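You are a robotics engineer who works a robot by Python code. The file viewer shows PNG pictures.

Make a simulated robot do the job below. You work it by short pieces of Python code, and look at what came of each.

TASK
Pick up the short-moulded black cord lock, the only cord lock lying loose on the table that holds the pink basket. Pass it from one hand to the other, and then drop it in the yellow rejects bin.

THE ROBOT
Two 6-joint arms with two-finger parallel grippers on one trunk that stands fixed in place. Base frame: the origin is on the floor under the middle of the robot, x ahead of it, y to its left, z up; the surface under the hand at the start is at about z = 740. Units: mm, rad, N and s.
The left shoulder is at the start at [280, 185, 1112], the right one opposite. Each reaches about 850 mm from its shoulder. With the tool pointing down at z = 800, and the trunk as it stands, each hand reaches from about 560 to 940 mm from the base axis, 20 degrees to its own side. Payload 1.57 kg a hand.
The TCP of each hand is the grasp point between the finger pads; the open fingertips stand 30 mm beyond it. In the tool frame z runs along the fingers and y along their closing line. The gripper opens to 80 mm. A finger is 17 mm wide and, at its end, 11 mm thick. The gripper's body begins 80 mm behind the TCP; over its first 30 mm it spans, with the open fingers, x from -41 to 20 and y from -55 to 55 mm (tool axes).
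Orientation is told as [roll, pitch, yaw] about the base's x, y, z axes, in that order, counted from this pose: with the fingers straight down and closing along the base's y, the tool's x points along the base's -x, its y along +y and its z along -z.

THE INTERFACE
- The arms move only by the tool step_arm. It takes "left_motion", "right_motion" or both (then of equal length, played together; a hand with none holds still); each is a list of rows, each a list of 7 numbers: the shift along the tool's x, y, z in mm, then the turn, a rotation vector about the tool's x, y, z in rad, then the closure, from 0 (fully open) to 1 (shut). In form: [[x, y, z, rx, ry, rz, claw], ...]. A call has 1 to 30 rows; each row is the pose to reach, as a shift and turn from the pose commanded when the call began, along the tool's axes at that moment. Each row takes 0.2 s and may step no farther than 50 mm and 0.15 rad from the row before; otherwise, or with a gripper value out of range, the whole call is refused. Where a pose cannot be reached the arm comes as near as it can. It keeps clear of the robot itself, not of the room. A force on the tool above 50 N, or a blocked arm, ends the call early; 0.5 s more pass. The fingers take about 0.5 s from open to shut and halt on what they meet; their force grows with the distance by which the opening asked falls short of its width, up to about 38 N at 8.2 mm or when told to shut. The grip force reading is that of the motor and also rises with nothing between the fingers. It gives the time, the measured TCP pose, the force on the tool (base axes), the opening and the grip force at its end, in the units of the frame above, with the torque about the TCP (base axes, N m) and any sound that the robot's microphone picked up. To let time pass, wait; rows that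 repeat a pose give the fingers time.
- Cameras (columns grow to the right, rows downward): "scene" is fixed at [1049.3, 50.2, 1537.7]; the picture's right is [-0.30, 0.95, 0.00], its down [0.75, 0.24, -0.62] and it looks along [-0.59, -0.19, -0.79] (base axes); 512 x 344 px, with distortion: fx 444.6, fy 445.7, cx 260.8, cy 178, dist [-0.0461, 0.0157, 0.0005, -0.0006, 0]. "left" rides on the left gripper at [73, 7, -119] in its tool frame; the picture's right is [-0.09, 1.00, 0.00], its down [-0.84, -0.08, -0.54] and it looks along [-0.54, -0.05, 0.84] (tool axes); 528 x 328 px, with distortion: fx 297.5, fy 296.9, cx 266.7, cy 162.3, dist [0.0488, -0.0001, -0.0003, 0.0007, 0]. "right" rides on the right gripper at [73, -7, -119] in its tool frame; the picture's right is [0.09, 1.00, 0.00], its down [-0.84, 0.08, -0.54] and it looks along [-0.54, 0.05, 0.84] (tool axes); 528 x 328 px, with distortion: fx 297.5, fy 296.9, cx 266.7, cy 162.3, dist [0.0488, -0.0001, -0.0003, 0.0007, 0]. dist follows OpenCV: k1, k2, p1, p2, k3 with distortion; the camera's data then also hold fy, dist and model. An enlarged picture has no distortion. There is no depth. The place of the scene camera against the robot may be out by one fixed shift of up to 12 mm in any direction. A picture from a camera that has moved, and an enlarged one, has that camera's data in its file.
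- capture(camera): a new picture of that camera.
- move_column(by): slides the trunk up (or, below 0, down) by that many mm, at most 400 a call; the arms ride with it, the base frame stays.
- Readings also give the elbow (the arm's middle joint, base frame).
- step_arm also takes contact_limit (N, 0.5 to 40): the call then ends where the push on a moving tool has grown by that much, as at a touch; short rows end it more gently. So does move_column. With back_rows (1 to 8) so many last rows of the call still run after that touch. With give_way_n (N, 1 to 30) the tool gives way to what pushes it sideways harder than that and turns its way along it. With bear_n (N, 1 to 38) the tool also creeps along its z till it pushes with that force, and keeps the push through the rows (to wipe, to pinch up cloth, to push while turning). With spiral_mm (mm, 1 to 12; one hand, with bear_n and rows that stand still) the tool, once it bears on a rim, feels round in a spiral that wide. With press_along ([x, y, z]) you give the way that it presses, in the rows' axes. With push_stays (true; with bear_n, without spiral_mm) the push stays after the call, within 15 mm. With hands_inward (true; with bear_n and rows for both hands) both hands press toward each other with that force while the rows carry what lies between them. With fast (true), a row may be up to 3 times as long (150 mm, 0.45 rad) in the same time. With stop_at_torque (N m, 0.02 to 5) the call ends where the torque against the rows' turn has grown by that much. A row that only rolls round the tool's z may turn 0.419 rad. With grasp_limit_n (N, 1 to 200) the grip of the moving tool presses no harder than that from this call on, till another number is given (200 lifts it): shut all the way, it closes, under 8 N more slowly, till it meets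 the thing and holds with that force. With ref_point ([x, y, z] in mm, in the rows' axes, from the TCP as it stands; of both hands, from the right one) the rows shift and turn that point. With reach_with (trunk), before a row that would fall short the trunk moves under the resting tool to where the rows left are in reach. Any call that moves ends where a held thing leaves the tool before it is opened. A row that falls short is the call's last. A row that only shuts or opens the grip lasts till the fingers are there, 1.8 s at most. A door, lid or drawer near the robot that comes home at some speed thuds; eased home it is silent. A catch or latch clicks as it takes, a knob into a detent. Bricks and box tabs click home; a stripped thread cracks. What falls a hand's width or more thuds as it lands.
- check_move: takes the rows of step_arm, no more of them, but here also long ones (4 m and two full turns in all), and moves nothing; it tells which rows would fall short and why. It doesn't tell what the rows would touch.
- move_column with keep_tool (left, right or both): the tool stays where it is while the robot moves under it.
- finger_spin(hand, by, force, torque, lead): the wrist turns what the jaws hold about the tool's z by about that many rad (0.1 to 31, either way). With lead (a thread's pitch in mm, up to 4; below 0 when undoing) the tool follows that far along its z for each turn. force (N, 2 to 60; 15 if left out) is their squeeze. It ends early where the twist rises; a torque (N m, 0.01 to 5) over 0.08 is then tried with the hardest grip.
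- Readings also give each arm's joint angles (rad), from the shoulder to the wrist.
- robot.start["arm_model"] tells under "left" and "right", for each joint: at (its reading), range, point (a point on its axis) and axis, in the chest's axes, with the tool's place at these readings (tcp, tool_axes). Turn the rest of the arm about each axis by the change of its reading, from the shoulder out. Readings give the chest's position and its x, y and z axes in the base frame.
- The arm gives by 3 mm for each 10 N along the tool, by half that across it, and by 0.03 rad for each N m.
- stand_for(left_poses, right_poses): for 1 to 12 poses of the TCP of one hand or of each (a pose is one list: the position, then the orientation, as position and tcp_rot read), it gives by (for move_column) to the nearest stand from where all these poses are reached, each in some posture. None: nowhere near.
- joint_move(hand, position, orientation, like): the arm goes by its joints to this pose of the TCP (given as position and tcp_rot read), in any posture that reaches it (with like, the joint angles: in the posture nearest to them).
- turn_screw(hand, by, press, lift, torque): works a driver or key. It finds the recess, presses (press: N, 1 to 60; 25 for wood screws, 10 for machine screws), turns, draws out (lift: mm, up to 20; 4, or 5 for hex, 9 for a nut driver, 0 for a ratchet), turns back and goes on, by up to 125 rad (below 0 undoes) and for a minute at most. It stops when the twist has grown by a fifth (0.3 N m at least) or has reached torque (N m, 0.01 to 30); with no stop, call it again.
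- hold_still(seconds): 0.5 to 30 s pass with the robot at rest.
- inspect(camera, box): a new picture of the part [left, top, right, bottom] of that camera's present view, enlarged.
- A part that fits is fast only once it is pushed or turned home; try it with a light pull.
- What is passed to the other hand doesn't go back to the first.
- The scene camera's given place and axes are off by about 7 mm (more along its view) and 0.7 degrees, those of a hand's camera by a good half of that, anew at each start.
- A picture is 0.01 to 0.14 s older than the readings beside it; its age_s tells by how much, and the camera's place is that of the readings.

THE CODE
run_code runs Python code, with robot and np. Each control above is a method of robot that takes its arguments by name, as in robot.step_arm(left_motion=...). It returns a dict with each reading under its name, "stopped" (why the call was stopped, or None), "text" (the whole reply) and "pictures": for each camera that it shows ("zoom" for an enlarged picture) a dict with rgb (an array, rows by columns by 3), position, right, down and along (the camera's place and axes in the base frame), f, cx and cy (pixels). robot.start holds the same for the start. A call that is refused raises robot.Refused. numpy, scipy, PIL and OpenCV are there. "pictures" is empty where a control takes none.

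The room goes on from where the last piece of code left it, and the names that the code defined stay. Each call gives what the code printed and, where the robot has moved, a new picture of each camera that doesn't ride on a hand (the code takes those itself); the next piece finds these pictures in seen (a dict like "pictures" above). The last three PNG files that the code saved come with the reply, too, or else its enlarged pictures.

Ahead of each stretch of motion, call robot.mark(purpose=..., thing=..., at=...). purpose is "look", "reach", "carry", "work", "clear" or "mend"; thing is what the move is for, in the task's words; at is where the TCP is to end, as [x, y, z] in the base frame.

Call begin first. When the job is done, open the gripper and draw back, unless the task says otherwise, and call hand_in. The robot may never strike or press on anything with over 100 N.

Request:
begin()

```text
The code runs in /workdir/runs/start0.
time_s: 0.0
left_position: [594.0, 133.4, 1094.8]
left_tcp_rot: [0.0, 0.001, -0.001]
left_contact_force: [0.6, 0.3, -0.3]
left_ft_torque: [0.02, -0.01, 0.02]
left_opening: 79.8
left_grip_force: 0.2
left_joint angles: [-0.162, 0.044, 0.0, 2.065, 0.0, 1.031, 0.162]
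left_elbow: [329.8, 179.5, 1437.4]
right_position: [505.6, -339.5, 1065.6]
right_tcp_rot: [0.001, -0.001, 0.002]
right_contact_force: [-0.2, -0.7, 0.6]
right_ft_torque: [0.0, -0.03, 0.0]
right_opening: 80.0
right_grip_force: 0.0
right_joint angles: [0.599, -0.044, 0.0, 2.272, 0.0, 0.913, -0.599]
right_elbow: [296.8, -194.9, 1441.7]
trunk travel left (down, up): [-707.0, 283.0]
chest position: [281.0, 0.5, 1111.3]
chest axes: [[1.0, 0.0004, -0.0001], [-0.0004, 1.0, 0.0], [0.0001, 0.0, 1.0]]
at 0 s; pictures: scene
```

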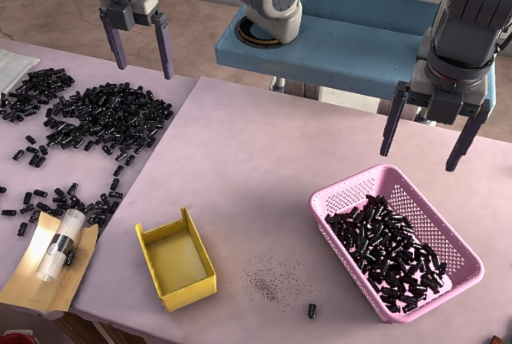

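```python
from PIL import Image
import json
print(robot.start.keys())
print(robot.start["arm_model"])
sc=robot.start["pictures"]["scene"]
print({k:v for k,v in sc.items() if k!='rgb'})
def save(p,name,scale=1):
    im=Image.fromarray(np.asarray(p['rgb']).astype(np.uint8))
    if scale!=1: im=im.resize((int(im.width*scale),int(im.height*scale)),Image.LANCZOS)
    im.save(name)
z=robot.inspect(camera="scene",box=[282,291,342,331])
print(z['text'])
zp=z['pictures']['zoom']; print({k:v for k,v in zp.items() if k!='rgb'}, zp['rgb'].shape)
save(zp,'z1.png')
l=robot.capture(camera="left"); r=robot.capture(camera="right")
save(l['pictures']['left'],'l.png',2); save(r['pictures']['right'],'r.png',2)
print({k:v for k,v in l['pictures']['left'].items() if k!='rgb'})
print({k:v for k,v in r['pictures']['right'].items() if k!='rgb'})
```

```text
dict_keys(['stopped', 'text', 'time_s', 'left_position', 'left_tcp_rot', 'left_contact_force', 'left_ft_torque', 'left_opening', 'left_grip_force', 'left_joint angles', 'left_elbow', 'right_position', 'right_tcp_rot', 'right_contact_force', 'right_ft_torque', 'right_opening', 'right_grip_force', 'right_joint angles', 'right_elbow', 'trunk travel left (down, up)', 'chest position', 'chest axes', 'pictures', 'arm_model'])
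{'left': {'at': [-0.16197, 0.04451, 0.0, 2.06472, 0.0, 1.03236, 0.16232], 'range': [[-1.95477, 1.95477], [-0.31416, 2.70526], [0.0, 0.0], [0.03491, 2.56563], [-2.86234, 2.86234], [-2.00713, 2.00713], [-3.00197, 3.00197]], 'point': [[-0.1, 185.0, -99.9], [-0.1, 185.0, 0.1], [4.2, 184.3, 98.6], [49.3, 177.0, 326.8], [146.3, 161.1, 309.5], [314.2, 133.7, 207.9], [314.2, 133.7, 137.9]], 'axis': [[-0.0001, 0.0, 1.0], [0.1613, 0.9869, 0.0], [0.0, 0.0, 0.0], [0.1613, 0.9869, 0.0], [-0.8473, 0.1385, 0.5127], [0.1613, 0.9869, 0.0], [-0.0001, 0.0, 1.0]], 'slides': [False, False, False, False, False, False, False], 'tcp': [314.2, 133.7, -17.1], 'tool_axes': [[-1.0, -0.0004, -0.0001], [-0.0004, 1.0, 0.0], [0.0001, 0.0, -1.0]]}, 'right': {'at': [0.59882, -0.04416, 0.0, 2.27277, 0.0, 0.91281, -0.59935], 'range': [[-1.95477, 1.95477], [-0.31416, 2.70526], [0.0, 0.0], [0.03491, 2.56563], [-2.86234, 2.86234], [-2.00713, 2.00713], [-3.00197, 3.00197]], 'point': [[-0.1, -185.0, -99.9], [-0.1, -185.0, 0.1], [-3.7, -182.5, 98.6], [17.2, -196.8, 330.0], [96.1, -250.6, 301.1], [225.6, -339.0, 179.9], [225.6, -339.0, 109.9]], 'axis': [[0.0001, 0.0, -1.0], [0.5637, 0.826, 0.0], [0.0, 0.0, 0.0], [0.5637, 0.826, 0.0], [0.6537, -0.4461, -0.6113], [0.5636, 0.826, 0.0], [0.0002, -0.0002, -1.0]], 'slides': [False, False, False, False, False, False, False], 'tcp': [225.6, -339.0, -45.1], 'tool_axes': [[-1.0, -0.0006, -0.0002], [-0.0006, 1.0, -0.0002], [0.0002, -0.0002, -1.0]]}}
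{'position': array([1049.3,   50.2, 1537.7]), 'right': array([-0.304 ,  0.9527,  0.    ]), 'down': array([ 0.749 ,  0.239 , -0.6179]), 'along': array([-0.5887, -0.1879, -0.7862]), 'f': 444.6, 'cx': 260.8, 'cy': 178.0, 'fy': 445.7, 'dist': array([-0.0461,  0.0157,  0.0005, -0.0006,  0.    ]), 'model': 'radial', 'age_s': 0.099}
8.47 times; it has an f, cx and cy of its own
{'position': array([1049.3,   50.2, 1537.7]), 'right': array([-0.304 ,  0.9527,  0.    ]), 'down': array([ 0.749 ,  0.239 , -0.6179]), 'along': array([-0.5887, -0.1879, -0.7862]), 'f': 3765.4, 'cx': -180.5, 'cy': -956.1, 'age_s': 0.099} (346, 512, 3)
{'position': array([ 520.8,  140.3, 1214.6]), 'right': array([ 9.030e-02,  9.959e-01, -3.000e-04]), 'down': array([ 0.837 , -0.0758,  0.5419]), 'along': array([ 0.5396, -0.0493, -0.8404]), 'f': 297.5, 'cx': 266.7, 'cy': 162.3, 'fy': 296.9, 'dist': array([ 0.0488, -0.0001, -0.0003,  0.0007,  0.    ]), 'model': 'radial', 'age_s': 0.04}
{'position': array([ 433.2, -346. , 1185.6]), 'right': array([-0.0925,  0.9958,  0.0013]), 'down': array([0.8368, 0.077 , 0.5421]), 'along': array([ 0.5397,  0.0513, -0.8403]), 'f': 297.5, 'cx': 266.7, 'cy': 162.3, 'fy': 296.9, 'dist': array([ 0.0488, -0.0001, -0.0003,  0.0007,  0.    ]), 'model': 'radial', 'age_s': 0.041}
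at 0 s; pictures: z1.png, l.png, r.png
```

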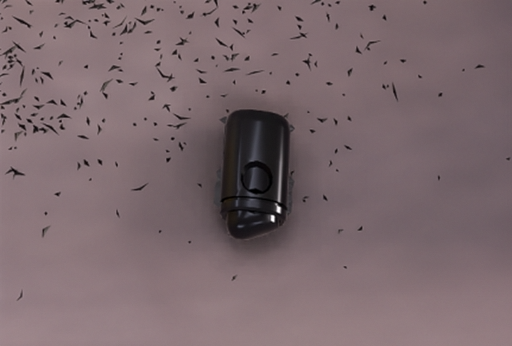

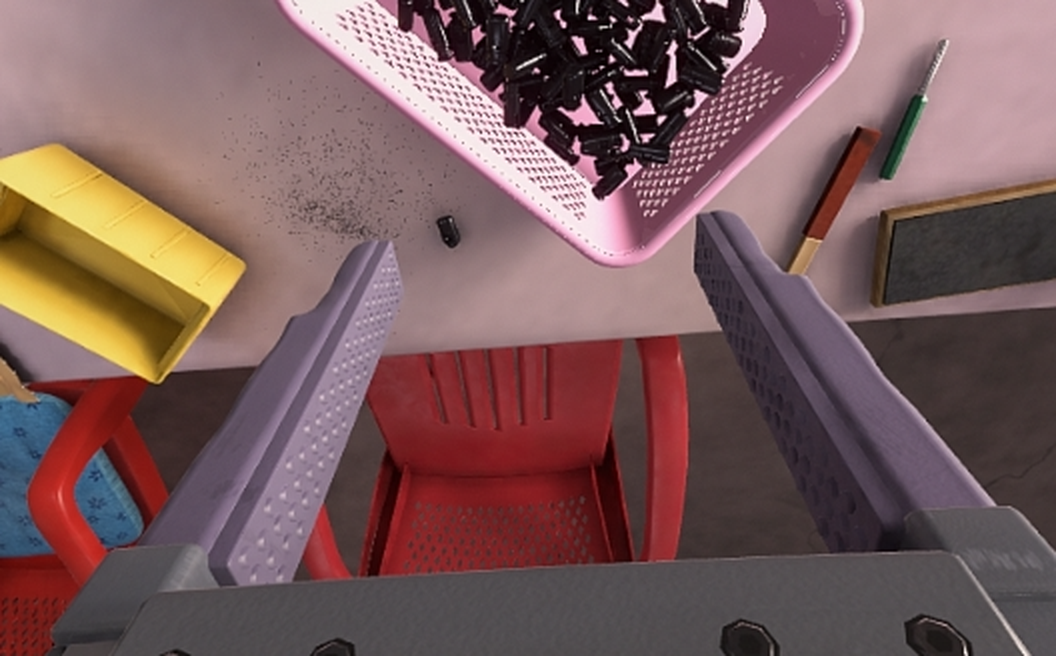

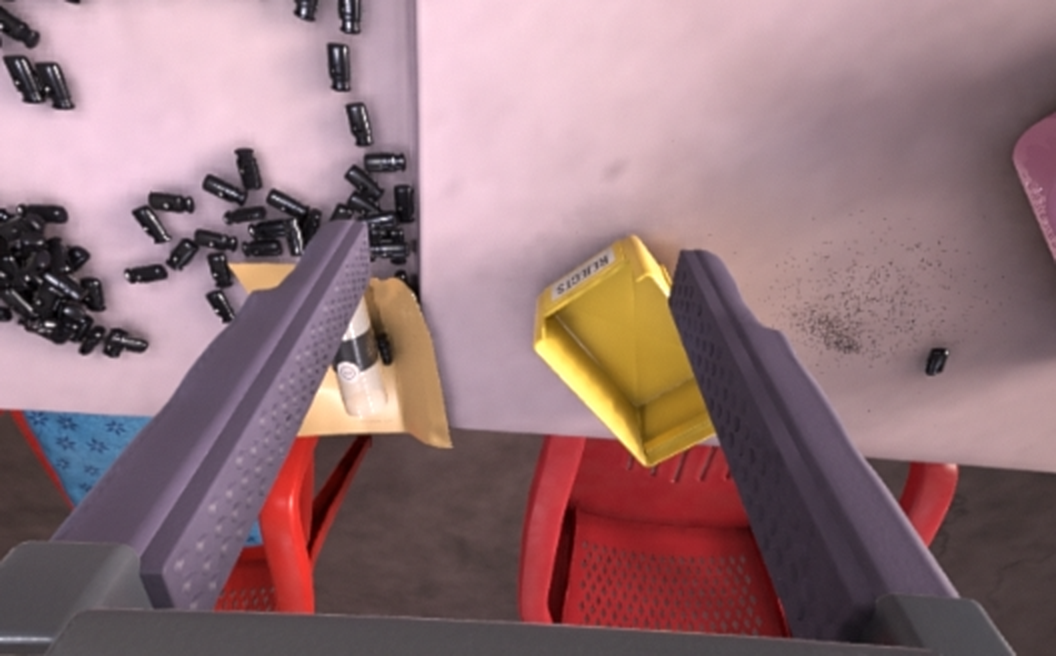

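```python
import cv2
def ray(p,u,v):
    f=p['f']; fy=p.get('fy',f)
    if 'dist' in p and p['dist'] is not None:
        K=np.array([[f,0,p['cx']],[0,fy,p['cy']],[0,0,1]])
        x,y=cv2.undistortPoints(np.array([[[u,v]]],float),K,np.array(p['dist'],float))[0,0]
    else:
        x,y=(u-p['cx'])/f,(v-p['cy'])/fy
    d=np.array(p['along'])+x*np.array(p['right'])+y*np.array(p['down'])
    return np.array(p['position'],float),d/np.linalg.norm(d)
def onz(p,u,v,z):
    o,d=ray(p,u,v); return o+d*(z-o[2])/d[2]
def tri(rays):
    A=np.zeros((3,3));b=np.zeros(3)
    for o,d in rays:
        M=np.eye(3)-np.outer(d,d);A+=M;b+=M@o
    X=np.linalg.solve(A,b)
    return X,[np.linalg.norm(np.cross(X-o,d)) for o,d in rays]
def proj(p,X):
    X=np.array(X,float)-p['position']
    c=np.array([X@p['right'],X@p['down'],X@p['along']])
    x,y=c[0]/c[2],c[1]/c[2]
    if 'dist' in p:
        k1,k2,p1,p2,k3=p['dist'];r2=x*x+y*y
        s=1+k1*r2+k2*r2*r2+k3*r2**3
        x,y=x*s+2*p1*x*y+p2*(r2+2*x*x),y*s+p1*(r2+2*y*y)+2*p2*x*y
    return np.array([p['cx']+p['f']*x,p['cy']+p.get('fy',p['f'])*y])
L0=l['pictures']['left'];R0=r['pictures']['right']
zl=robot.inspect(camera="left",box=[194,97,254,135])['pictures']['zoom']
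zr=robot.inspect(camera="right",box=[438,162,498,200])['pictures']['zoom']
save(zl,'zl.png',2);save(zr,'zr.png',2);save(sc,'sc.png',3)
print(tri([ray(zp,256,172),ray(L0,224,116),ray(R0,468.5,180.5)]))
print(tri([ray(L0,224,116),ray(R0,468.5,180.5)]))
```

```text
(array([722.881575  ,  46.84929235, 743.06942622]), [np.float64(1.496590930413523), np.float64(1.550931719982472), np.float64(0.23798951320223538)])
(array([723.82308304,  48.07225519, 741.60854155]), [np.float64(0.2315427244008751), np.float64(0.23154272440081103)])
at 0 s; pictures: zl.png, zr.png, sc.png
```

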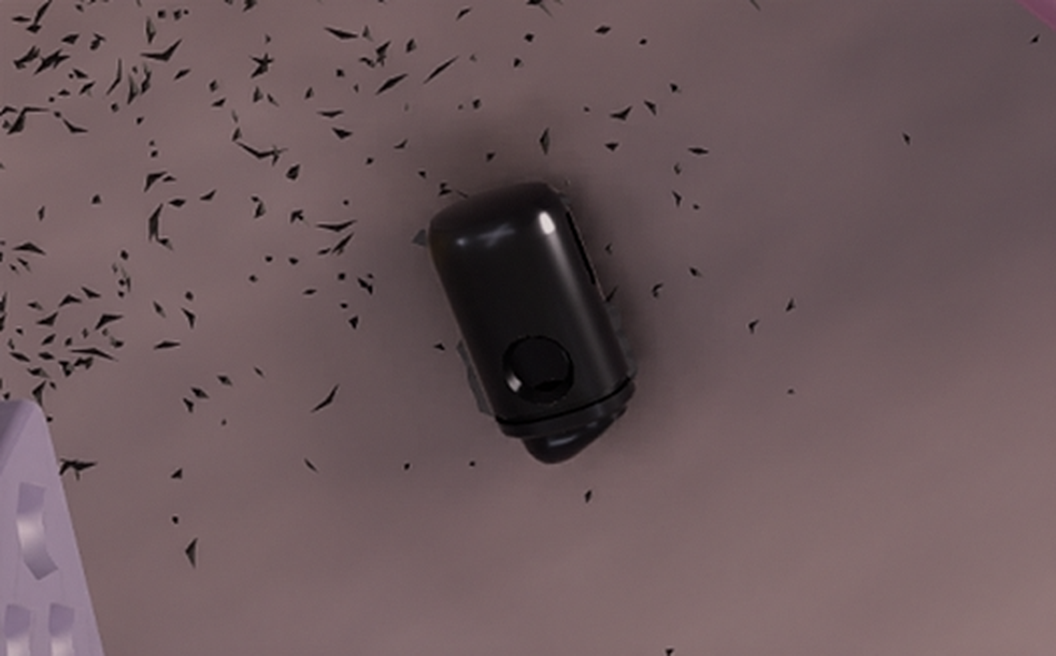

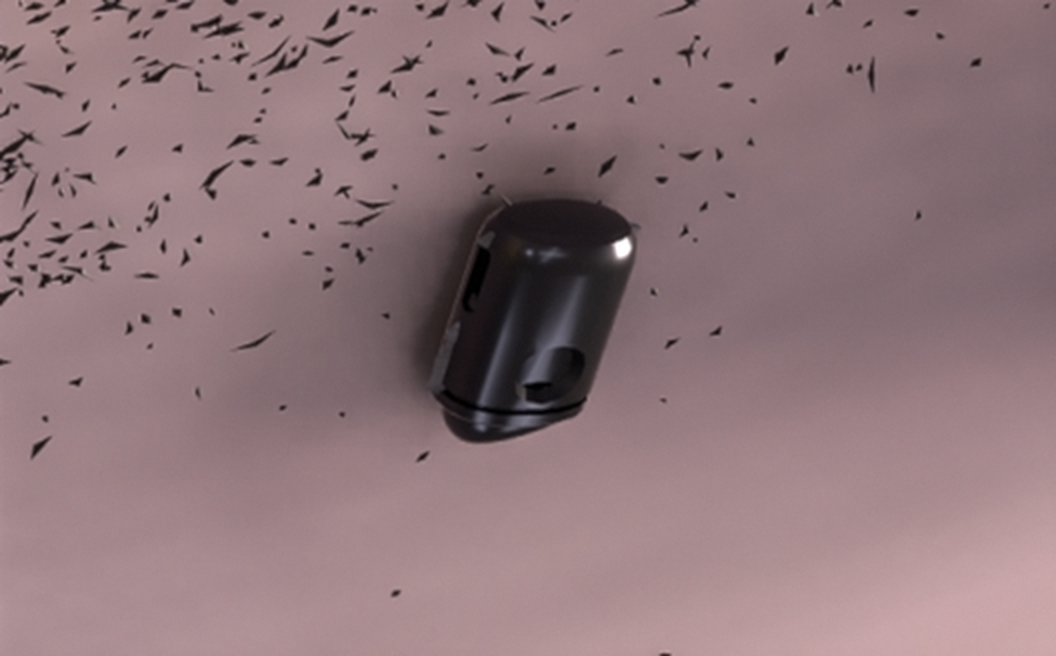

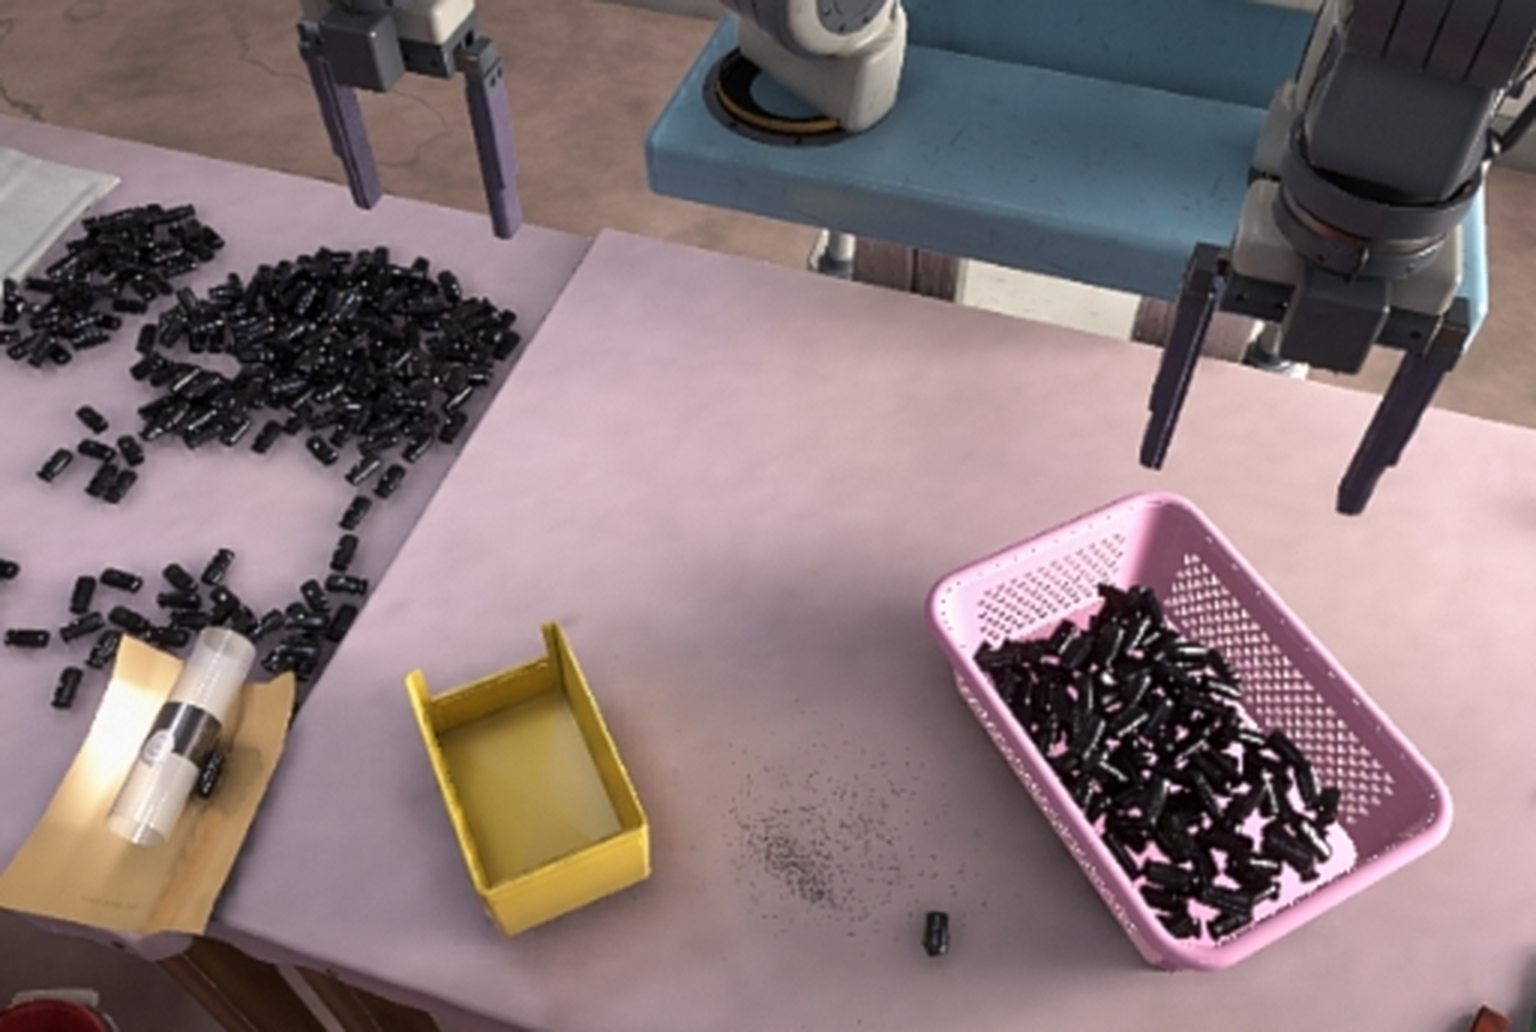

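```python
np.set_printoptions(precision=2,suppress=True)
for a,b,c in [((140,187),(326,398),(255,342)),((234,278),(588,496),(422,457)),((256,177),(538,369),(553,373)),((395,91),(568,0),(871,75)),((46,232),(191,553),(41,447))]:
    rs=[ray(zp,*a),ray(zl,b[0]/2,b[1]/2),ray(zr,c[0]/2,c[1]/2)]
    print(tri(rs),tri(rs[1:]))
for z in (744,):
  print('scene',[onz(zp,*q,z) for q in [(257,110),(250,240),(224,130),(289,135),(221,205),(287,208)]])
  print('left',[onz(zl,q[0]/2,q[1]/2,z) for q in [(490,192),(556,463),(428,240),(566,200),(497,425),(636,378)]])
  print('right',[onz(zr,q[0]/2,q[1]/2,z) for q in [(563,218),(480,443),(485,235),(636,250),(432,390),(585,410)]])
# bin rim
print('bin back corners')
print(tri([ray(sc,487/3,890/3),ray(R0,648/2,463/2),ray(L0,158/2,382/2)]))
print(tri([ray(sc,646/3,826/3),ray(L0,243/2,265/2)]))
print('front top', tri([ray(sc,413/3,678/3),ray(R0,537/2,345/2)]))
print('front bottom', onz(R0,635/2,236/2,738), onz(R0,540/2,292/2,738), onz(L0,57/2,144/2,738), onz(sc,511/3,935/3,738), onz(sc,649/3,877/3,738))
print('basket', tri([ray(sc,1207/3,966/3),ray(L0,615/2,266/2)]))
```

```text
(array([731.83,  23.53, 737.03]), [np.float64(1.7034159349320281), np.float64(2.1003735289679106), np.float64(1.1352891310900617)]) (array([733.34,  24.87, 734.81]), [np.float64(0.9479045246599628), np.float64(0.9479045246598706)])
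(array([745.09,  48.06, 737.02]), [np.float64(1.8293712706679175), np.float64(2.243916182887096), np.float64(1.1463622689457582)]) (array([746.71,  49.61, 734.7 ]), [np.float64(0.9841930205877969), np.float64(0.9841930205873892)])
(array([726.01,  47.45, 747.51]), [np.float64(1.8562970262588827), np.float64(2.137411837045756), np.float64(0.9101903793548392)]) (array([727.32,  48.99, 745.53]), [np.float64(0.8583923116583693), np.float64(0.8583923116583897)])
(array([691.58,  64.86, 742.73]), [np.float64(6.297795592349388), np.float64(7.09260312548393), np.float64(1.9406630449636317)]) (array([686.62,  59.44, 750.76]), [np.float64(0.45733867599721734), np.float64(0.4573386759972312)])
(array([747.72,   6.5 , 736.96]), [np.float64(1.5678850398235873), np.float64(1.950537589403968), np.float64(1.0784248871104798)]) (array([749.26,   7.66, 734.81]), [np.float64(0.857066054989401), np.float64(0.8570660549893082)])
scene [array([709.11,  42.32, 744.  ]), array([737.85,  47.73, 744.  ]), array([715.74,  36.52, 744.  ]), array([712.52,  50.32, 744.  ]), array([732.26,  39.95, 744.  ]), array([728.58,  53.67, 744.  ])]
left [array([708.12,  47.39, 744.  ]), array([737.38,  49.02, 744.  ]), array([712.53,  40.49, 744.  ]), array([709.61,  54.63, 744.  ]), array([732.72,  43.83, 744.  ]), array([728.91,  58.48, 744.  ])]
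right [array([710.01,  42.52, 744.  ]), array([739.01,  46.98, 744.  ]), array([712.82,  35.44, 744.  ]), array([713.22,  51.92, 744.  ]), array([732.68,  38.79, 744.  ]), array([733.75,  56.13, 744.  ])]
bin back corners
(array([ 807.42, -206.81,  811.39]), [np.float64(2.9227332839065046), np.float64(3.1085865789850975), np.float64(2.7908212318811154)])
(array([ 725.66, -133.72,  767.18]), [np.float64(11.494226320478138), np.float64(11.494226320478116)])
front top (array([ 689.9 , -316.11,  811.64]), [np.float64(3.018267891203254), np.float64(3.01826789120329)])
front bottom [ 627.39 -244.22  738.  ] [ 686.7 -316.1  738. ] [ 627.21 -240.94  738.  ] [ 801.97 -205.28  738.  ] [ 740.04 -137.59  738.  ]
basket (array([728.32, 187.16, 821.27]), [np.float64(5.270345978884969), np.float64(5.27034597888488)])
at 0 s; pictures: none, as the robot has not moved
```

```python
a=robot.inspect(camera="scene",box=[365,100,485,180])['pictures']['zoom']; save(a,'a.png',2)
b=robot.inspect(camera="scene",box=[90,15,195,85])['pictures']['zoom']; save(b,'b.png',2)
c=robot.inspect(camera="left",box=[150,70,400,225])['pictures']['zoom']; save(c,'c.png',2)
for q in [(928,610),(1160,492),(1452,810),(1207,966),(1150,935),(1040,780)]:
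    print(onz(sc,q[0]/3,q[1]/3,821))
```

```text
[543.79 -11.07 821.  ]
[396.08 120.69 821.  ]
[589.79 321.71 821.  ]
[728.34 192.56 821.  ]
[720.06 159.89 821.  ]
[643.76  82.72 821.  ]
at 0 s; pictures: a.png, b.png, c.png
```

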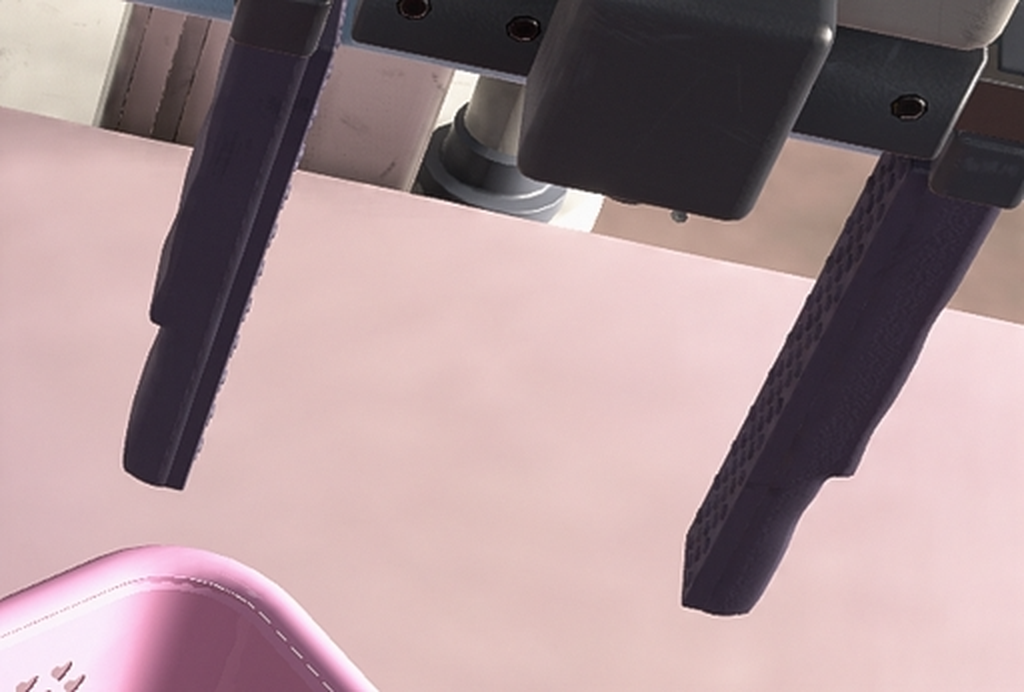

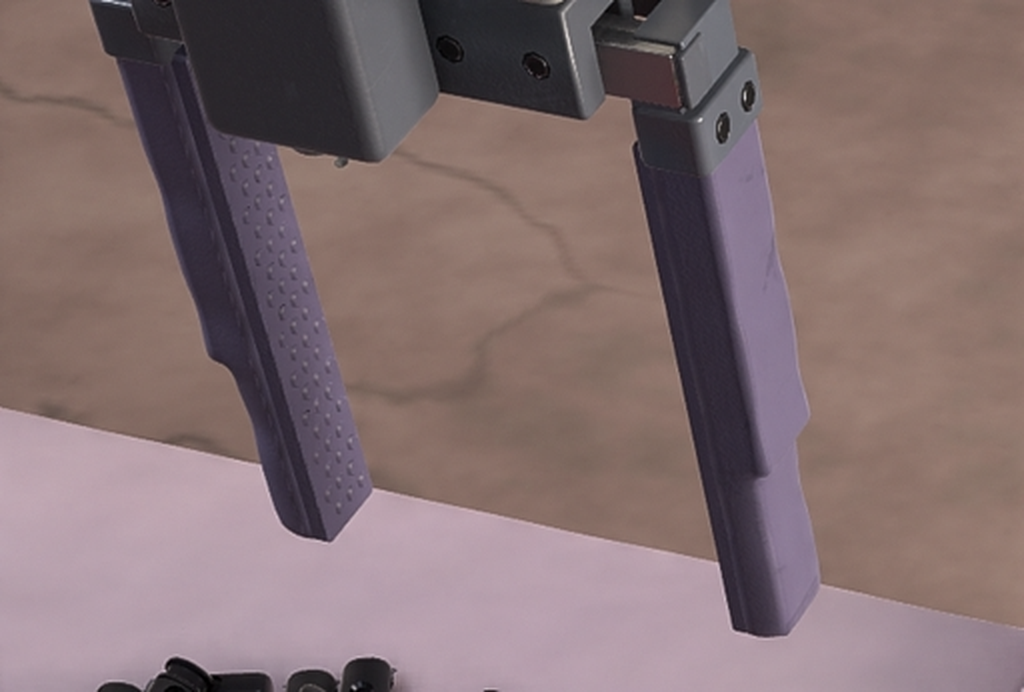

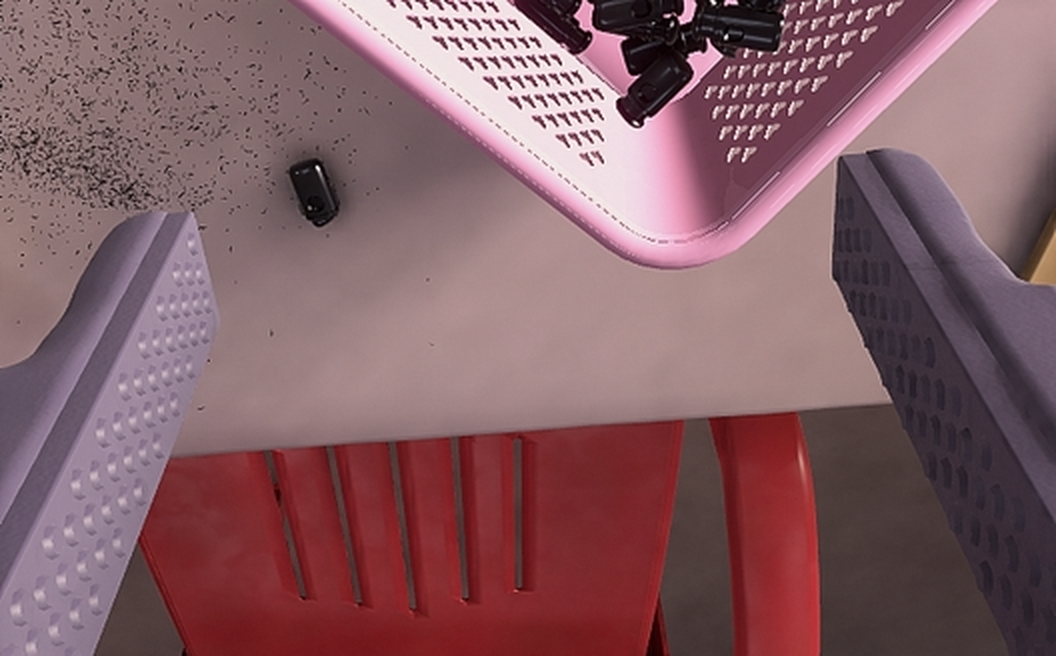

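```python
from scipy.spatial.transform import Rotation as Rot, Slerp
R00=np.diag([-1.,1,-1])
def Rof(rpy): return Rot.from_euler('xyz',rpy).as_matrix()@R00
def rpyof(R): return Rot.from_matrix(R@R00.T).as_euler('xyz')
def pose(st,h): return np.array(st[h+'_position'],float),Rof(st[h+'_tcp_rot'])
st=robot.start
pL,RL=pose(st,'left');pR,RR=pose(st,'right')
for t,q in [((8.5,-39.9,30),(191,212)),((-8.5,-39.9,30),(219,322)),((8.5,39.9,30),(838,156)),((-8.5,39.9,30),(833,277))]:
    o,d=ray(c,q[0]/2,q[1]/2); o=RL.T@(o-pL); d=RL.T@d
    print(t,proj(c,pL+RL@np.array(t))*2,q, o+d*(30-o[2])/d[2])
cr=robot.inspect(camera="right",box=[130,70,380,225])['pictures']['zoom']; save(cr,'cr.png',2)
for t in [(8.5,-40,30),(-8.5,-40,30),(8.5,40,30),(-8.5,40,30)]:
    print(t,proj(cr,pR+RR@np.array(t))*2, proj(b,pR+RR@np.array(t))*2, proj(a,pL+RL@np.array(t))*2)
def row(p0,R0_,p,R,g):
    return list(R0_.T@(np.array(p)-p0))+list(Rot.from_matrix(R0_.T@R).as_rotvec())+[g]
Rx=lambda a:Rot.from_euler('x',a,degrees=True).as_matrix()
Ry=lambda a:Rot.from_euler('y',a,degrees=True).as_matrix()
Rz=lambda a:Rot.from_euler('z',a,degrees=True).as_matrix()
Rpick=Rz(11)@R00
for H,yaw in [(np.array([680,-60,900.]),0),(np.array([660,-60,930.]),0),(np.array([700,-60,930.]),-20)]:
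    RLh=Rz(yaw)@Rx(-45)@Rz(90)@R00
    RRh=Rz(yaw)@Rx(45)@R00
    RRh2=Rz(yaw)@Rx(45)@Rz(-90)@R00
    print(RLh,RRh)
    pLh=H-RLh@np.array([8.5,0,25.5]); pRh=H-RRh@np.array([0,0,32.5])
    for RRx in (RRh,RRh2):
        res=robot.check_move(left_motion=[row(pL,RL,[731,48,830],Rpick,.5),row(pL,RL,[731,48,767],Rpick,.5),row(pL,RL,[731,48,860],Rpick,.8),row(pL,RL,pLh,RLh,.8),row(pL,RL,pLh,RLh,.8)],
          right_motion=[row(pR,RR,pR,RR,0)]*3+[row(pR,RR,pRh-40*RRx[:,2],RRx,.6),row(pR,RR,pRh,RRx,.6)])
        print(res['text'])
```

```text
(8.5, -39.9, 30) [178.67 208.18] (191, 212) [  7.83 -38.45  30.  ]
(-8.5, -39.9, 30) [206.62 322.16] (219, 322) [ -8.62 -38.23  30.  ]
(8.5, 39.9, 30) [801.51 156.27] (838, 156) [ 8.14 44.47 30.  ]
(-8.5, 39.9, 30) [796.12 275.71] (833, 277) [-9.12 44.79 30.  ]
(8.5, -40, 30) [263.22 149.18] [370.47 484.07] [189.36 404.45]
(-8.5, -40, 30) [268.75 269.3 ] [326.45 538.83] [175.59 475.71]
(8.5, 40, 30) [888.63 202.09] [759.89 565.99] [669.93 512.59]
(-8.5, 40, 30) [860.72 316.63] [720.06 622.87] [663.67 587.37]
[[-0.   -1.    0.  ]
 [-0.71  0.   -0.71]
 [ 0.71 -0.   -0.71]] [[-1.    0.    0.  ]
 [ 0.    0.71  0.71]
 [ 0.    0.71 -0.71]]
every row is in reach
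every row is in reach
[[-0.   -1.    0.  ]
 [-0.71  0.   -0.71]
 [ 0.71 -0.   -0.71]] [[-1.    0.    0.  ]
 [ 0.    0.71  0.71]
 [ 0.    0.71 -0.71]]
every row is in reach
every row is in reach
[[-0.24 -0.94 -0.24]
 [-0.66  0.34 -0.66]
 [ 0.71 -0.   -0.71]] [[-0.94  0.24  0.24]
 [ 0.34  0.66  0.66]
 [ 0.    0.71 -0.71]]
every row is in reach
every row is in reach
at 0 s; pictures: scene, cr.png
```

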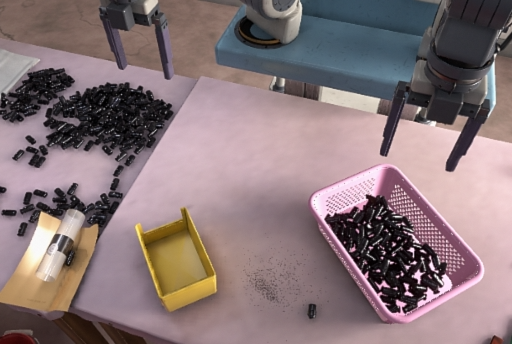

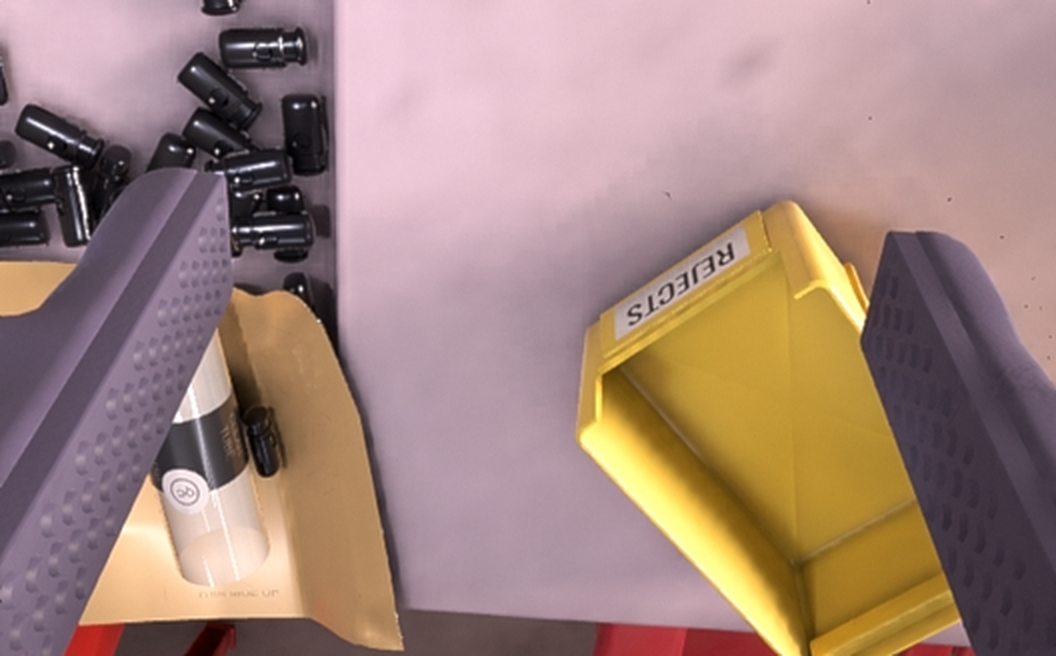

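```python
state={'st':robot.start}
cmd={'left':[pL.copy(),RL.copy(),0.],'right':[pR.copy(),RR.copy(),0.]}
def ease(t): return t*t*(3-2*t)
def bez(P,s):
    P=[np.array(p,float) for p in P]
    while len(P)>1: P=[(1-s)*P[i]+s*P[i+1] for i in range(len(P)-1)]
    return P[0]
def path(h,p,R,g,n,via=(),rwin=(0,1),gwin=(0,1),pwin=(0,1)):
    p0,R0_,g0=cmd[h]
    rv=Rot.from_matrix(R0_.T@R).as_rotvec()
    out=[]
    w=lambda t,a:ease(float(np.clip((t-a[0])/(a[1]-a[0]),0,1)))
    for i in range(1,n+1):
        t=i/n
        out.append((bez([p0,*via,p],w(t,pwin)),R0_@Rot.from_rotvec(rv*w(t,rwin)).as_matrix(),g0+(g-g0)*w(t,gwin)))
    return out
def rows(h,P): return [[float(x) for x in row(cmd[h][0],cmd[h][1],p,R,g)] for p,R,g in P]
def go(left=None,right=None,check=False,**kw):
    args={}
    if left: args['left_motion']=rows('left',left)
    if right: args['right_motion']=rows('right',right)
    if check:
        res=robot.check_move(**args); print(res['text']); return res
    res=robot.step_arm(**args,**kw)
    state['st']=res
    for h,P in (('left',left),('right',right)):
        if P:
            if res['stopped']: cmd[h]=[*pose(res,h),P[-1][2]]
            else: cmd[h]=[P[-1][0],P[-1][1],P[-1][2]]
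    print(res['text'])
    return res
pre=np.array([730,46,806.])
robot.mark(purpose="reach",thing="short-moulded black cord lock",at=[730,46,767])
res=go(left=path('left',pre,Rpick,0.55,13,via=[pre+[0,0,110]],rwin=(0,.8),gwin=(0.1,.8)))
st1=res
L1=robot.capture(camera='left')['pictures']['left']; save(L1,'L1.png',2)
z1=robot.inspect(camera='left',box=[190,95,350,215])['pictures']['zoom']; save(z1,'z1.png',2)
```

```text
time_s: 3.0
left_position: [730.5, 47.0, 805.9]
left_tcp_rot: [0.001, -0.001, 0.189]
left_contact_force: [0.1, -0.1, 0.6]
left_ft_torque: [-0.01, 0.02, -0.03]
left_opening: 36.0
left_grip_force: 0.0
left_joint angles: [-0.298, 0.984, 0.0, 1.623, -0.002, 0.534, 0.489]
left_elbow: [562.5, 98.4, 1265.6]
right_position: [505.7, -339.5, 1065.5]
right_tcp_rot: [0.001, -0.001, 0.002]
right_contact_force: [0.3, 0.4, 0.0]
right_ft_torque: [0.02, -0.01, 0.0]
right_opening: 80.0
right_grip_force: 0.0
right_joint angles: [0.599, -0.044, 0.0, 2.272, 0.0, 0.913, -0.599]
right_elbow: [296.8, -194.9, 1441.7]
left joints allow a turn about the tool's z of: [3.491, -2.443]
trunk travel left (down, up): [-707.0, 283.0]
chest position: [281.0, 0.4, 1111.3]
chest axes: [[1.0, 0.0, -0.0001], [0.0, 1.0, 0.0], [0.0001, 0.0, 1.0]]
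at 3 s; pictures: scene, L1.png, z1.png
```

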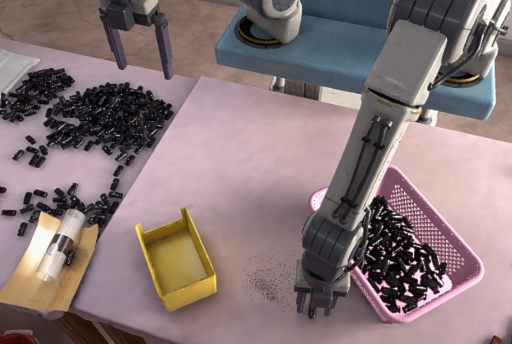

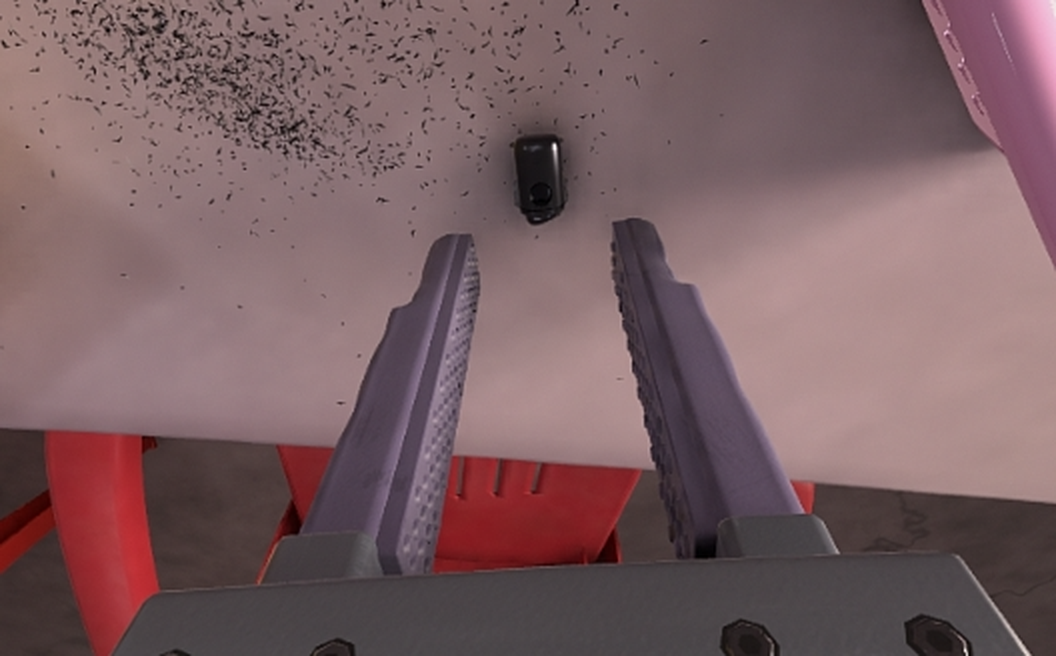

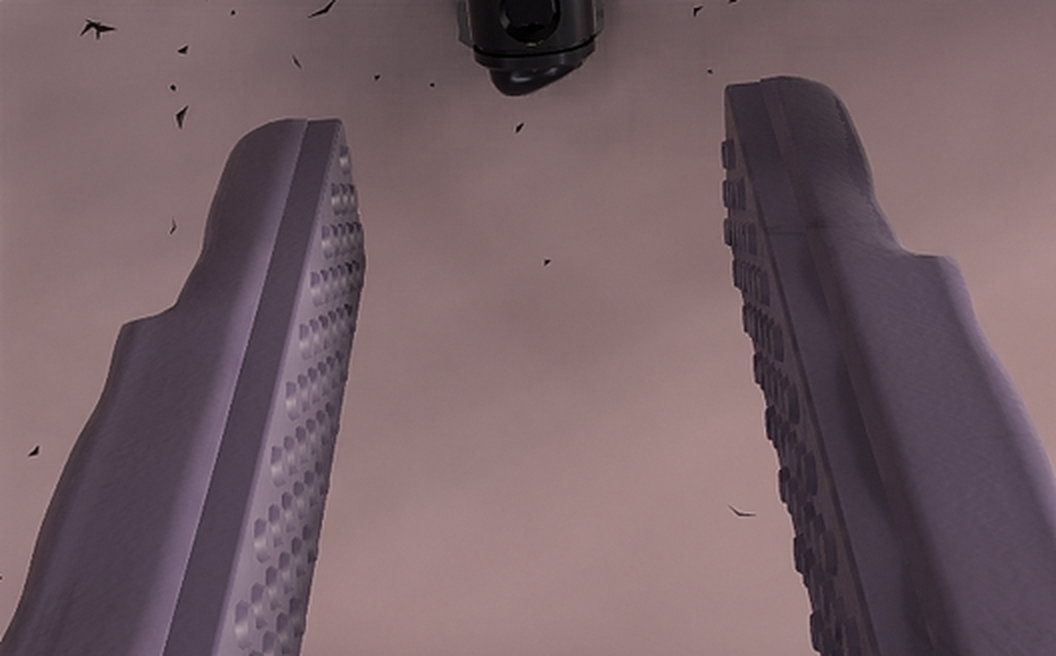

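```python
z2=robot.inspect(camera='left',box=[195,50,345,143])['pictures']['zoom']; save(z2,'z2.png',2)
s2=robot.inspect(camera='scene',box=[277,285,352,335])['pictures']['zoom']; save(s2,'s2.png',2)
r2=robot.inspect(camera='right',box=[430,155,526,215])['pictures']['zoom']; save(r2,'r2.png',2)
p1,R1=pose(st1,'left')
for t in [(8.5,-18,30),(-8.5,-18,30),(8.5,18,30),(-8.5,18,30)]:
    X=p1+R1@np.array(t)
    print(t,proj(z2,X)*2,proj(s2,X)*2,proj(r2,X)*2)
```

```text
(8.5, -18, 30) [266.35 462.91] [363.99 243.55] [432.01 404.61]
(-8.5, -18, 30) [298.4  655.85] [356.15 368.02] [404.46 487.57]
(8.5, 18, 30) [735.02 422.42] [638.03 274.9 ] [667.73 387.23]
(-8.5, 18, 30) [742.06 619.59] [633.84 400.21] [636.   470.78]
at 3 s; pictures: z2.png, s2.png, r2.png
```

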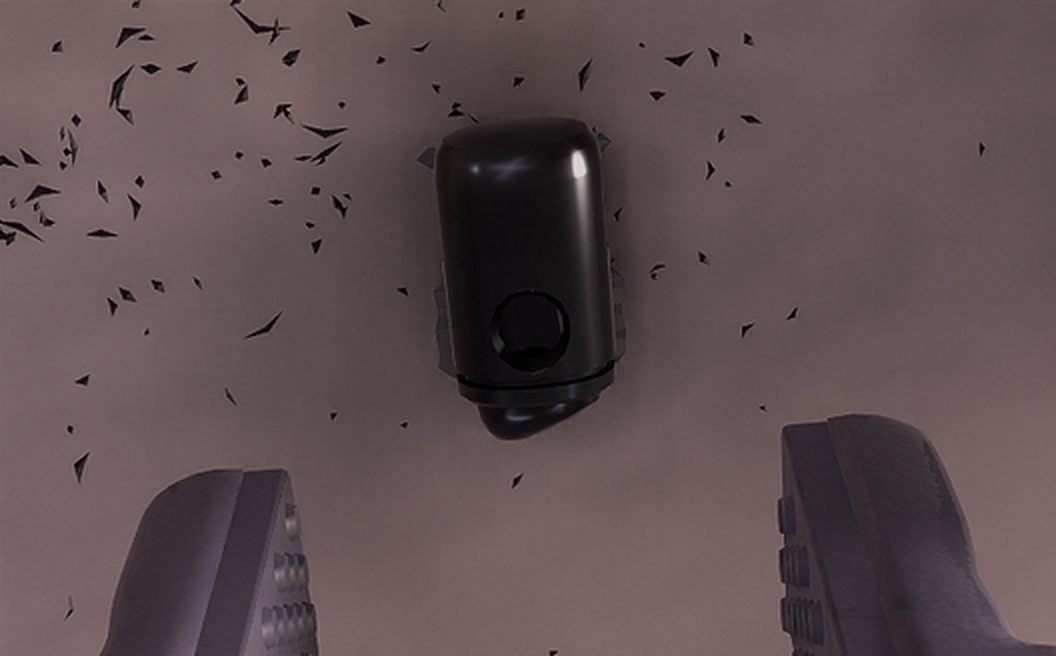

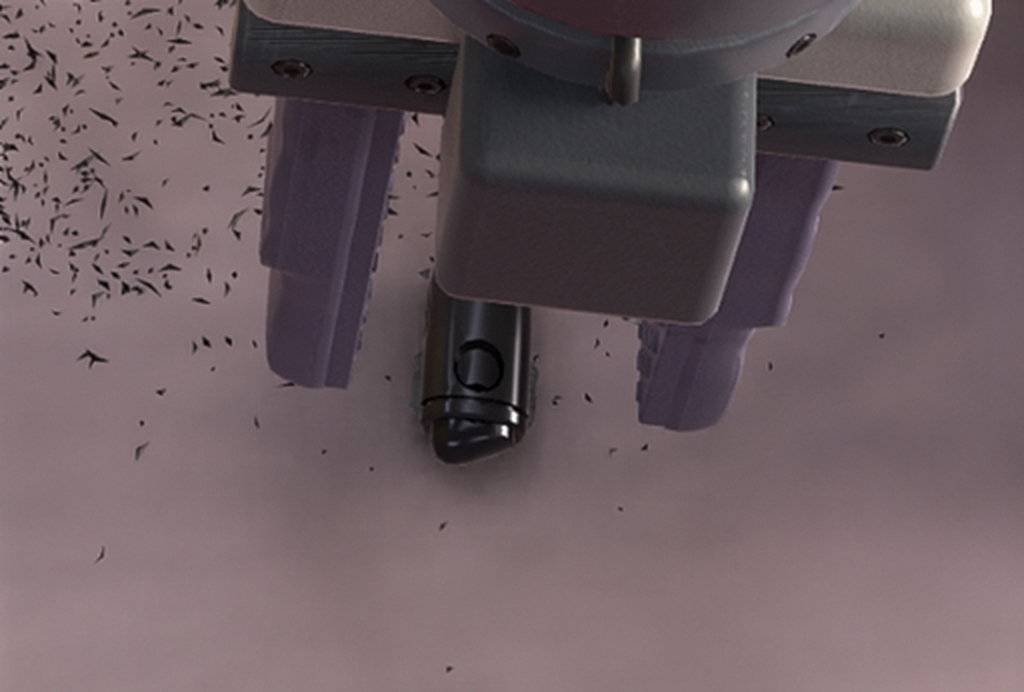

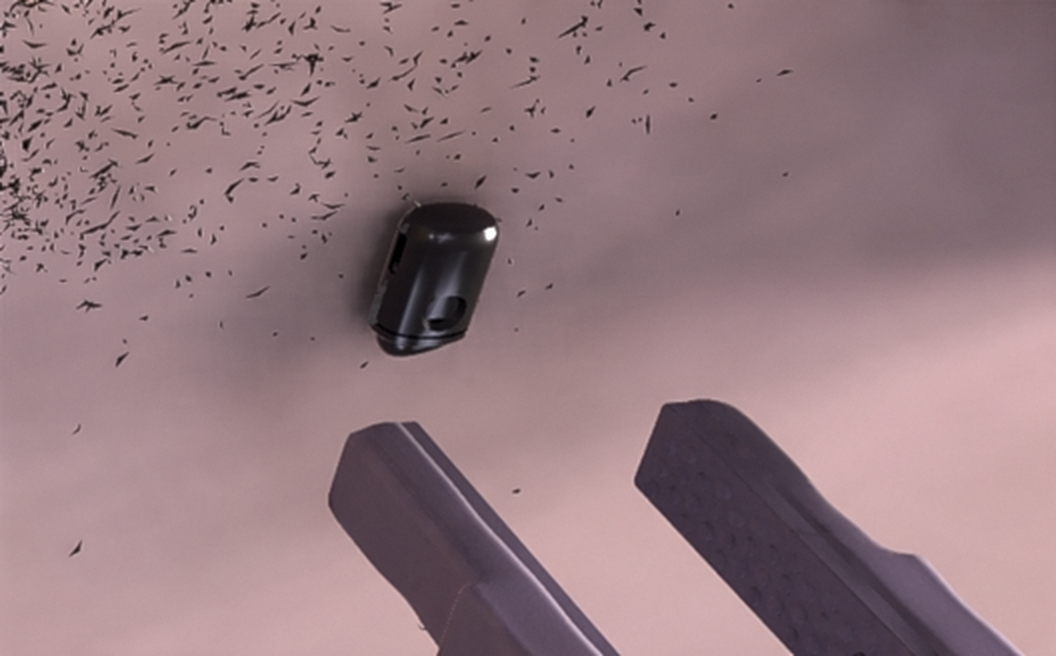

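```python
from scipy.optimize import least_squares
def corr(p,d):
    B=np.stack([p['right'],p['down'],p['along']],1)
    B2=B@Rot.from_rotvec(d[3:]).as_matrix()
    q=dict(p); q['position']=p['position']+B@d[:3]; q['right'],q['down'],q['along']=B2.T
    return q
# finger obs: (cam idx, pic, pose, sx, sy, opening, px)
FO=[(0,c,(pL,RL),1,-1,79.9,(191,212)),(0,c,(pL,RL),-1,-1,79.9,(219,322)),(0,c,(pL,RL),1,1,79.9,(838,156)),(0,c,(pL,RL),-1,1,79.9,(833,277)),
(0,z2,(p1,R1),1,-1,36,(287,470)),(0,z2,(p1,R1),1,1,36,(782,425)),(0,z1,(p1,R1),1,-1,36,(342,120)),(0,z1,(p1,R1),1,1,36,(725,85)),(0,z1,(p1,R1),-1,-1,36,(366,265)),
(1,cr,(pR,RR),1,-1,80,(225,173)),(1,cr,(pR,RR),-1,-1,80,(233,292)),(1,cr,(pR,RR),1,1,80,(888,232)),(1,cr,(pR,RR),-1,1,80,(860,343)),
(1,r2,(p1,R1),1,-1,36,(415,422)),(1,r2,(p1,R1),1,1,36,(665,404)),(1,r2,(p1,R1),-1,1,36,(634,484)),
(2,s2,(p1,R1),-1,-1,36,(347,388)),(2,s2,(p1,R1),-1,1,36,(639,421)),
(2,a,(pL,RL),-1,-1,79.9,(182,490)),(2,a,(pL,RL),-1,1,79.9,(681,604)),(2,a,(pL,RL),1,1,79.9,(686,535)),
(2,b,(pR,RR),1,-1,80,(373,489)),(2,b,(pR,RR),-1,-1,80,(331,542)),(2,b,(pR,RR),-1,1,80,(733,629))]
PO=[ # table specks
[(2,zp,(280,374)),(0,zl,(326,398)),(1,zr,(255,342)),(0,z2,(266,327)),(1,r2,(259,292))],
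[(2,zp,(468,556)),(0,zl,(588,496)),(1,zr,(422,457)),(0,z2,(517,481)),(2,s2,(443,526)),(1,r2,(364,365))],
[(2,zp,(92,464)),(0,zl,(191,553)),(1,zr,(41,447)),(0,z2,(81,466)),(2,s2,(141,450)),(1,r2,(121,359))],
[(1,zr,(395,594)),(0,z1,(547,262)),(2,s2,(449,669)),(1,r2,(516,491))],
[(0,zl,(906,138)),(1,zr,(918,215)),(0,z2,(982,148)),(1,r2,(678,213)),(2,zp,(880,190))],
[(0,zl,(545,141)),(1,zr,(608,166)),(0,z2,(585,74)),(1,r2,(481,181))],
[(0,zl,(790,305)),(1,zr,(716,331)),(0,z2,(793,314)),(2,s2,(644,447)),(1,r2,(549,287))],
# hole
[(2,zp,(512,354)),(0,zl,(538,369)),(1,zr,(553,373)),(0,z2,(530,330)),(2,s2,(478,365)),(1,r2,(446,313))]]
X0=[tri([ray(p,q[0]/2,q[1]/2) for _,p,q in o])[0] for o in PO]
def resid(v):
    D=v[:18].reshape(3,6); e,w,tz,zt=v[18:22]; Xs=v[22:].reshape(-1,3); out=[]
    for i,(sp,sr) in enumerate([(4,.007),(4,.007),(10,.012)]):
        out+=list(D[i,:3]/sp)+list(D[i,3:]/sr)
    out+=[(e-1)/1,(w-8.5)/.5,(tz-30)/.3]
    for i,p,(P,R),sx,sy,op,q in FO:
        X=P+R@np.array([sx*w,sy*(op/2+e),tz]); pc=corr(p,D[i])
        mm=((X-pc['position'])@pc['along'])/p['f']
        own=np.linalg.norm(X-pc['position'])<200
        out+=list((proj(pc,X)-(np.array(q)-.5)/2)*mm/(0.2 if own else 0.5))
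    for k,o in enumerate(PO):
        for i,p,q in o:
            pc=corr(p,D[i]); mm=((Xs[k]-pc['position'])@pc['along'])/p['f']
            out+=list((proj(pc,Xs[k])-(np.array(q)-.5)/2)*mm/0.4)
        if k<7: out.append((Xs[k][2]-zt)/.3)
    return np.array(out)
v0=np.r_[np.zeros(18),1,8.5,30,736,np.ravel(X0)]
sol=least_squares(resid,v0,x_scale='jac'); v=sol.x
D=v[:18].reshape(3,6); print(D*[1,1,1,57.3,57.3,57.3],v[18:22],v[22:].reshape(-1,3),np.sqrt(np.mean(sol.fun**2)))
cov=np.linalg.inv(sol.jac.T@sol.jac); print(np.sqrt(np.diag(cov))[18:25])
zt=v[21]; ztop=v[-1]; zm=(zt+ztop)/2
z2c=corr(z2,D[0]); zpc=corr(zp,D[2]); s2c=corr(s2,D[2])
for nm,p,qs in [('z2',z2c,[(436,170),(603,160),(456,378),(614,364),(510,439),(520,117)]),('zp',zpc,[(448,260),(578,270),(442,410),(574,416),(480,480),(514,220)]),('s2',s2c,[(421,404),(528,412),(452,464)])]:
    print(nm,[R1.T@(onz(p,q[0]/2,q[1]/2,zm)-p1) for q in qs])
```

```text
[[-0.84  0.37  2.09  0.27 -0.58 -0.69]
 [ 1.45 -3.9   5.78 -0.03  0.29  0.34]
 [ 2.45 -1.18  2.98  0.07 -0.22 -0.26]] [  0.87   8.2   29.96 742.97] [[728.06  20.64 741.78]
 [741.34  45.08 741.5 ]
 [743.98   3.95 741.43]
 [757.53  55.86 746.04]
 [701.44  78.89 745.7 ]
 [702.48  46.48 742.45]
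 [722.22  68.04 741.89]
 [722.68  44.64 750.54]] 5.578095495042912
[0.11 0.06 0.3  0.47 0.26 0.23 0.5 ]
z2 [array([21.44, -7.46, 59.12]), array([21.1 ,  6.59, 59.13]), array([ 2.96, -7.63, 59.13]), array([ 3.11,  6.43, 59.15]), array([-3.22, -3.35, 59.14]), array([25.23, -0.05, 59.12])]
zp [array([19.1 , -7.97, 59.12]), array([19.74,  6.1 , 59.13]), array([ 2.31, -7.62, 59.13]), array([ 3.42,  6.48, 59.15]), array([-4.84, -3.13, 59.15]), array([24.53, -1.1 , 59.12])]
s2 [array([ 3.05, -7.75, 59.13]), array([ 3.75,  6.57, 59.15]), array([-4.64, -3.15, 59.15])]
at 3 s; pictures: none, as the robot has not moved
```

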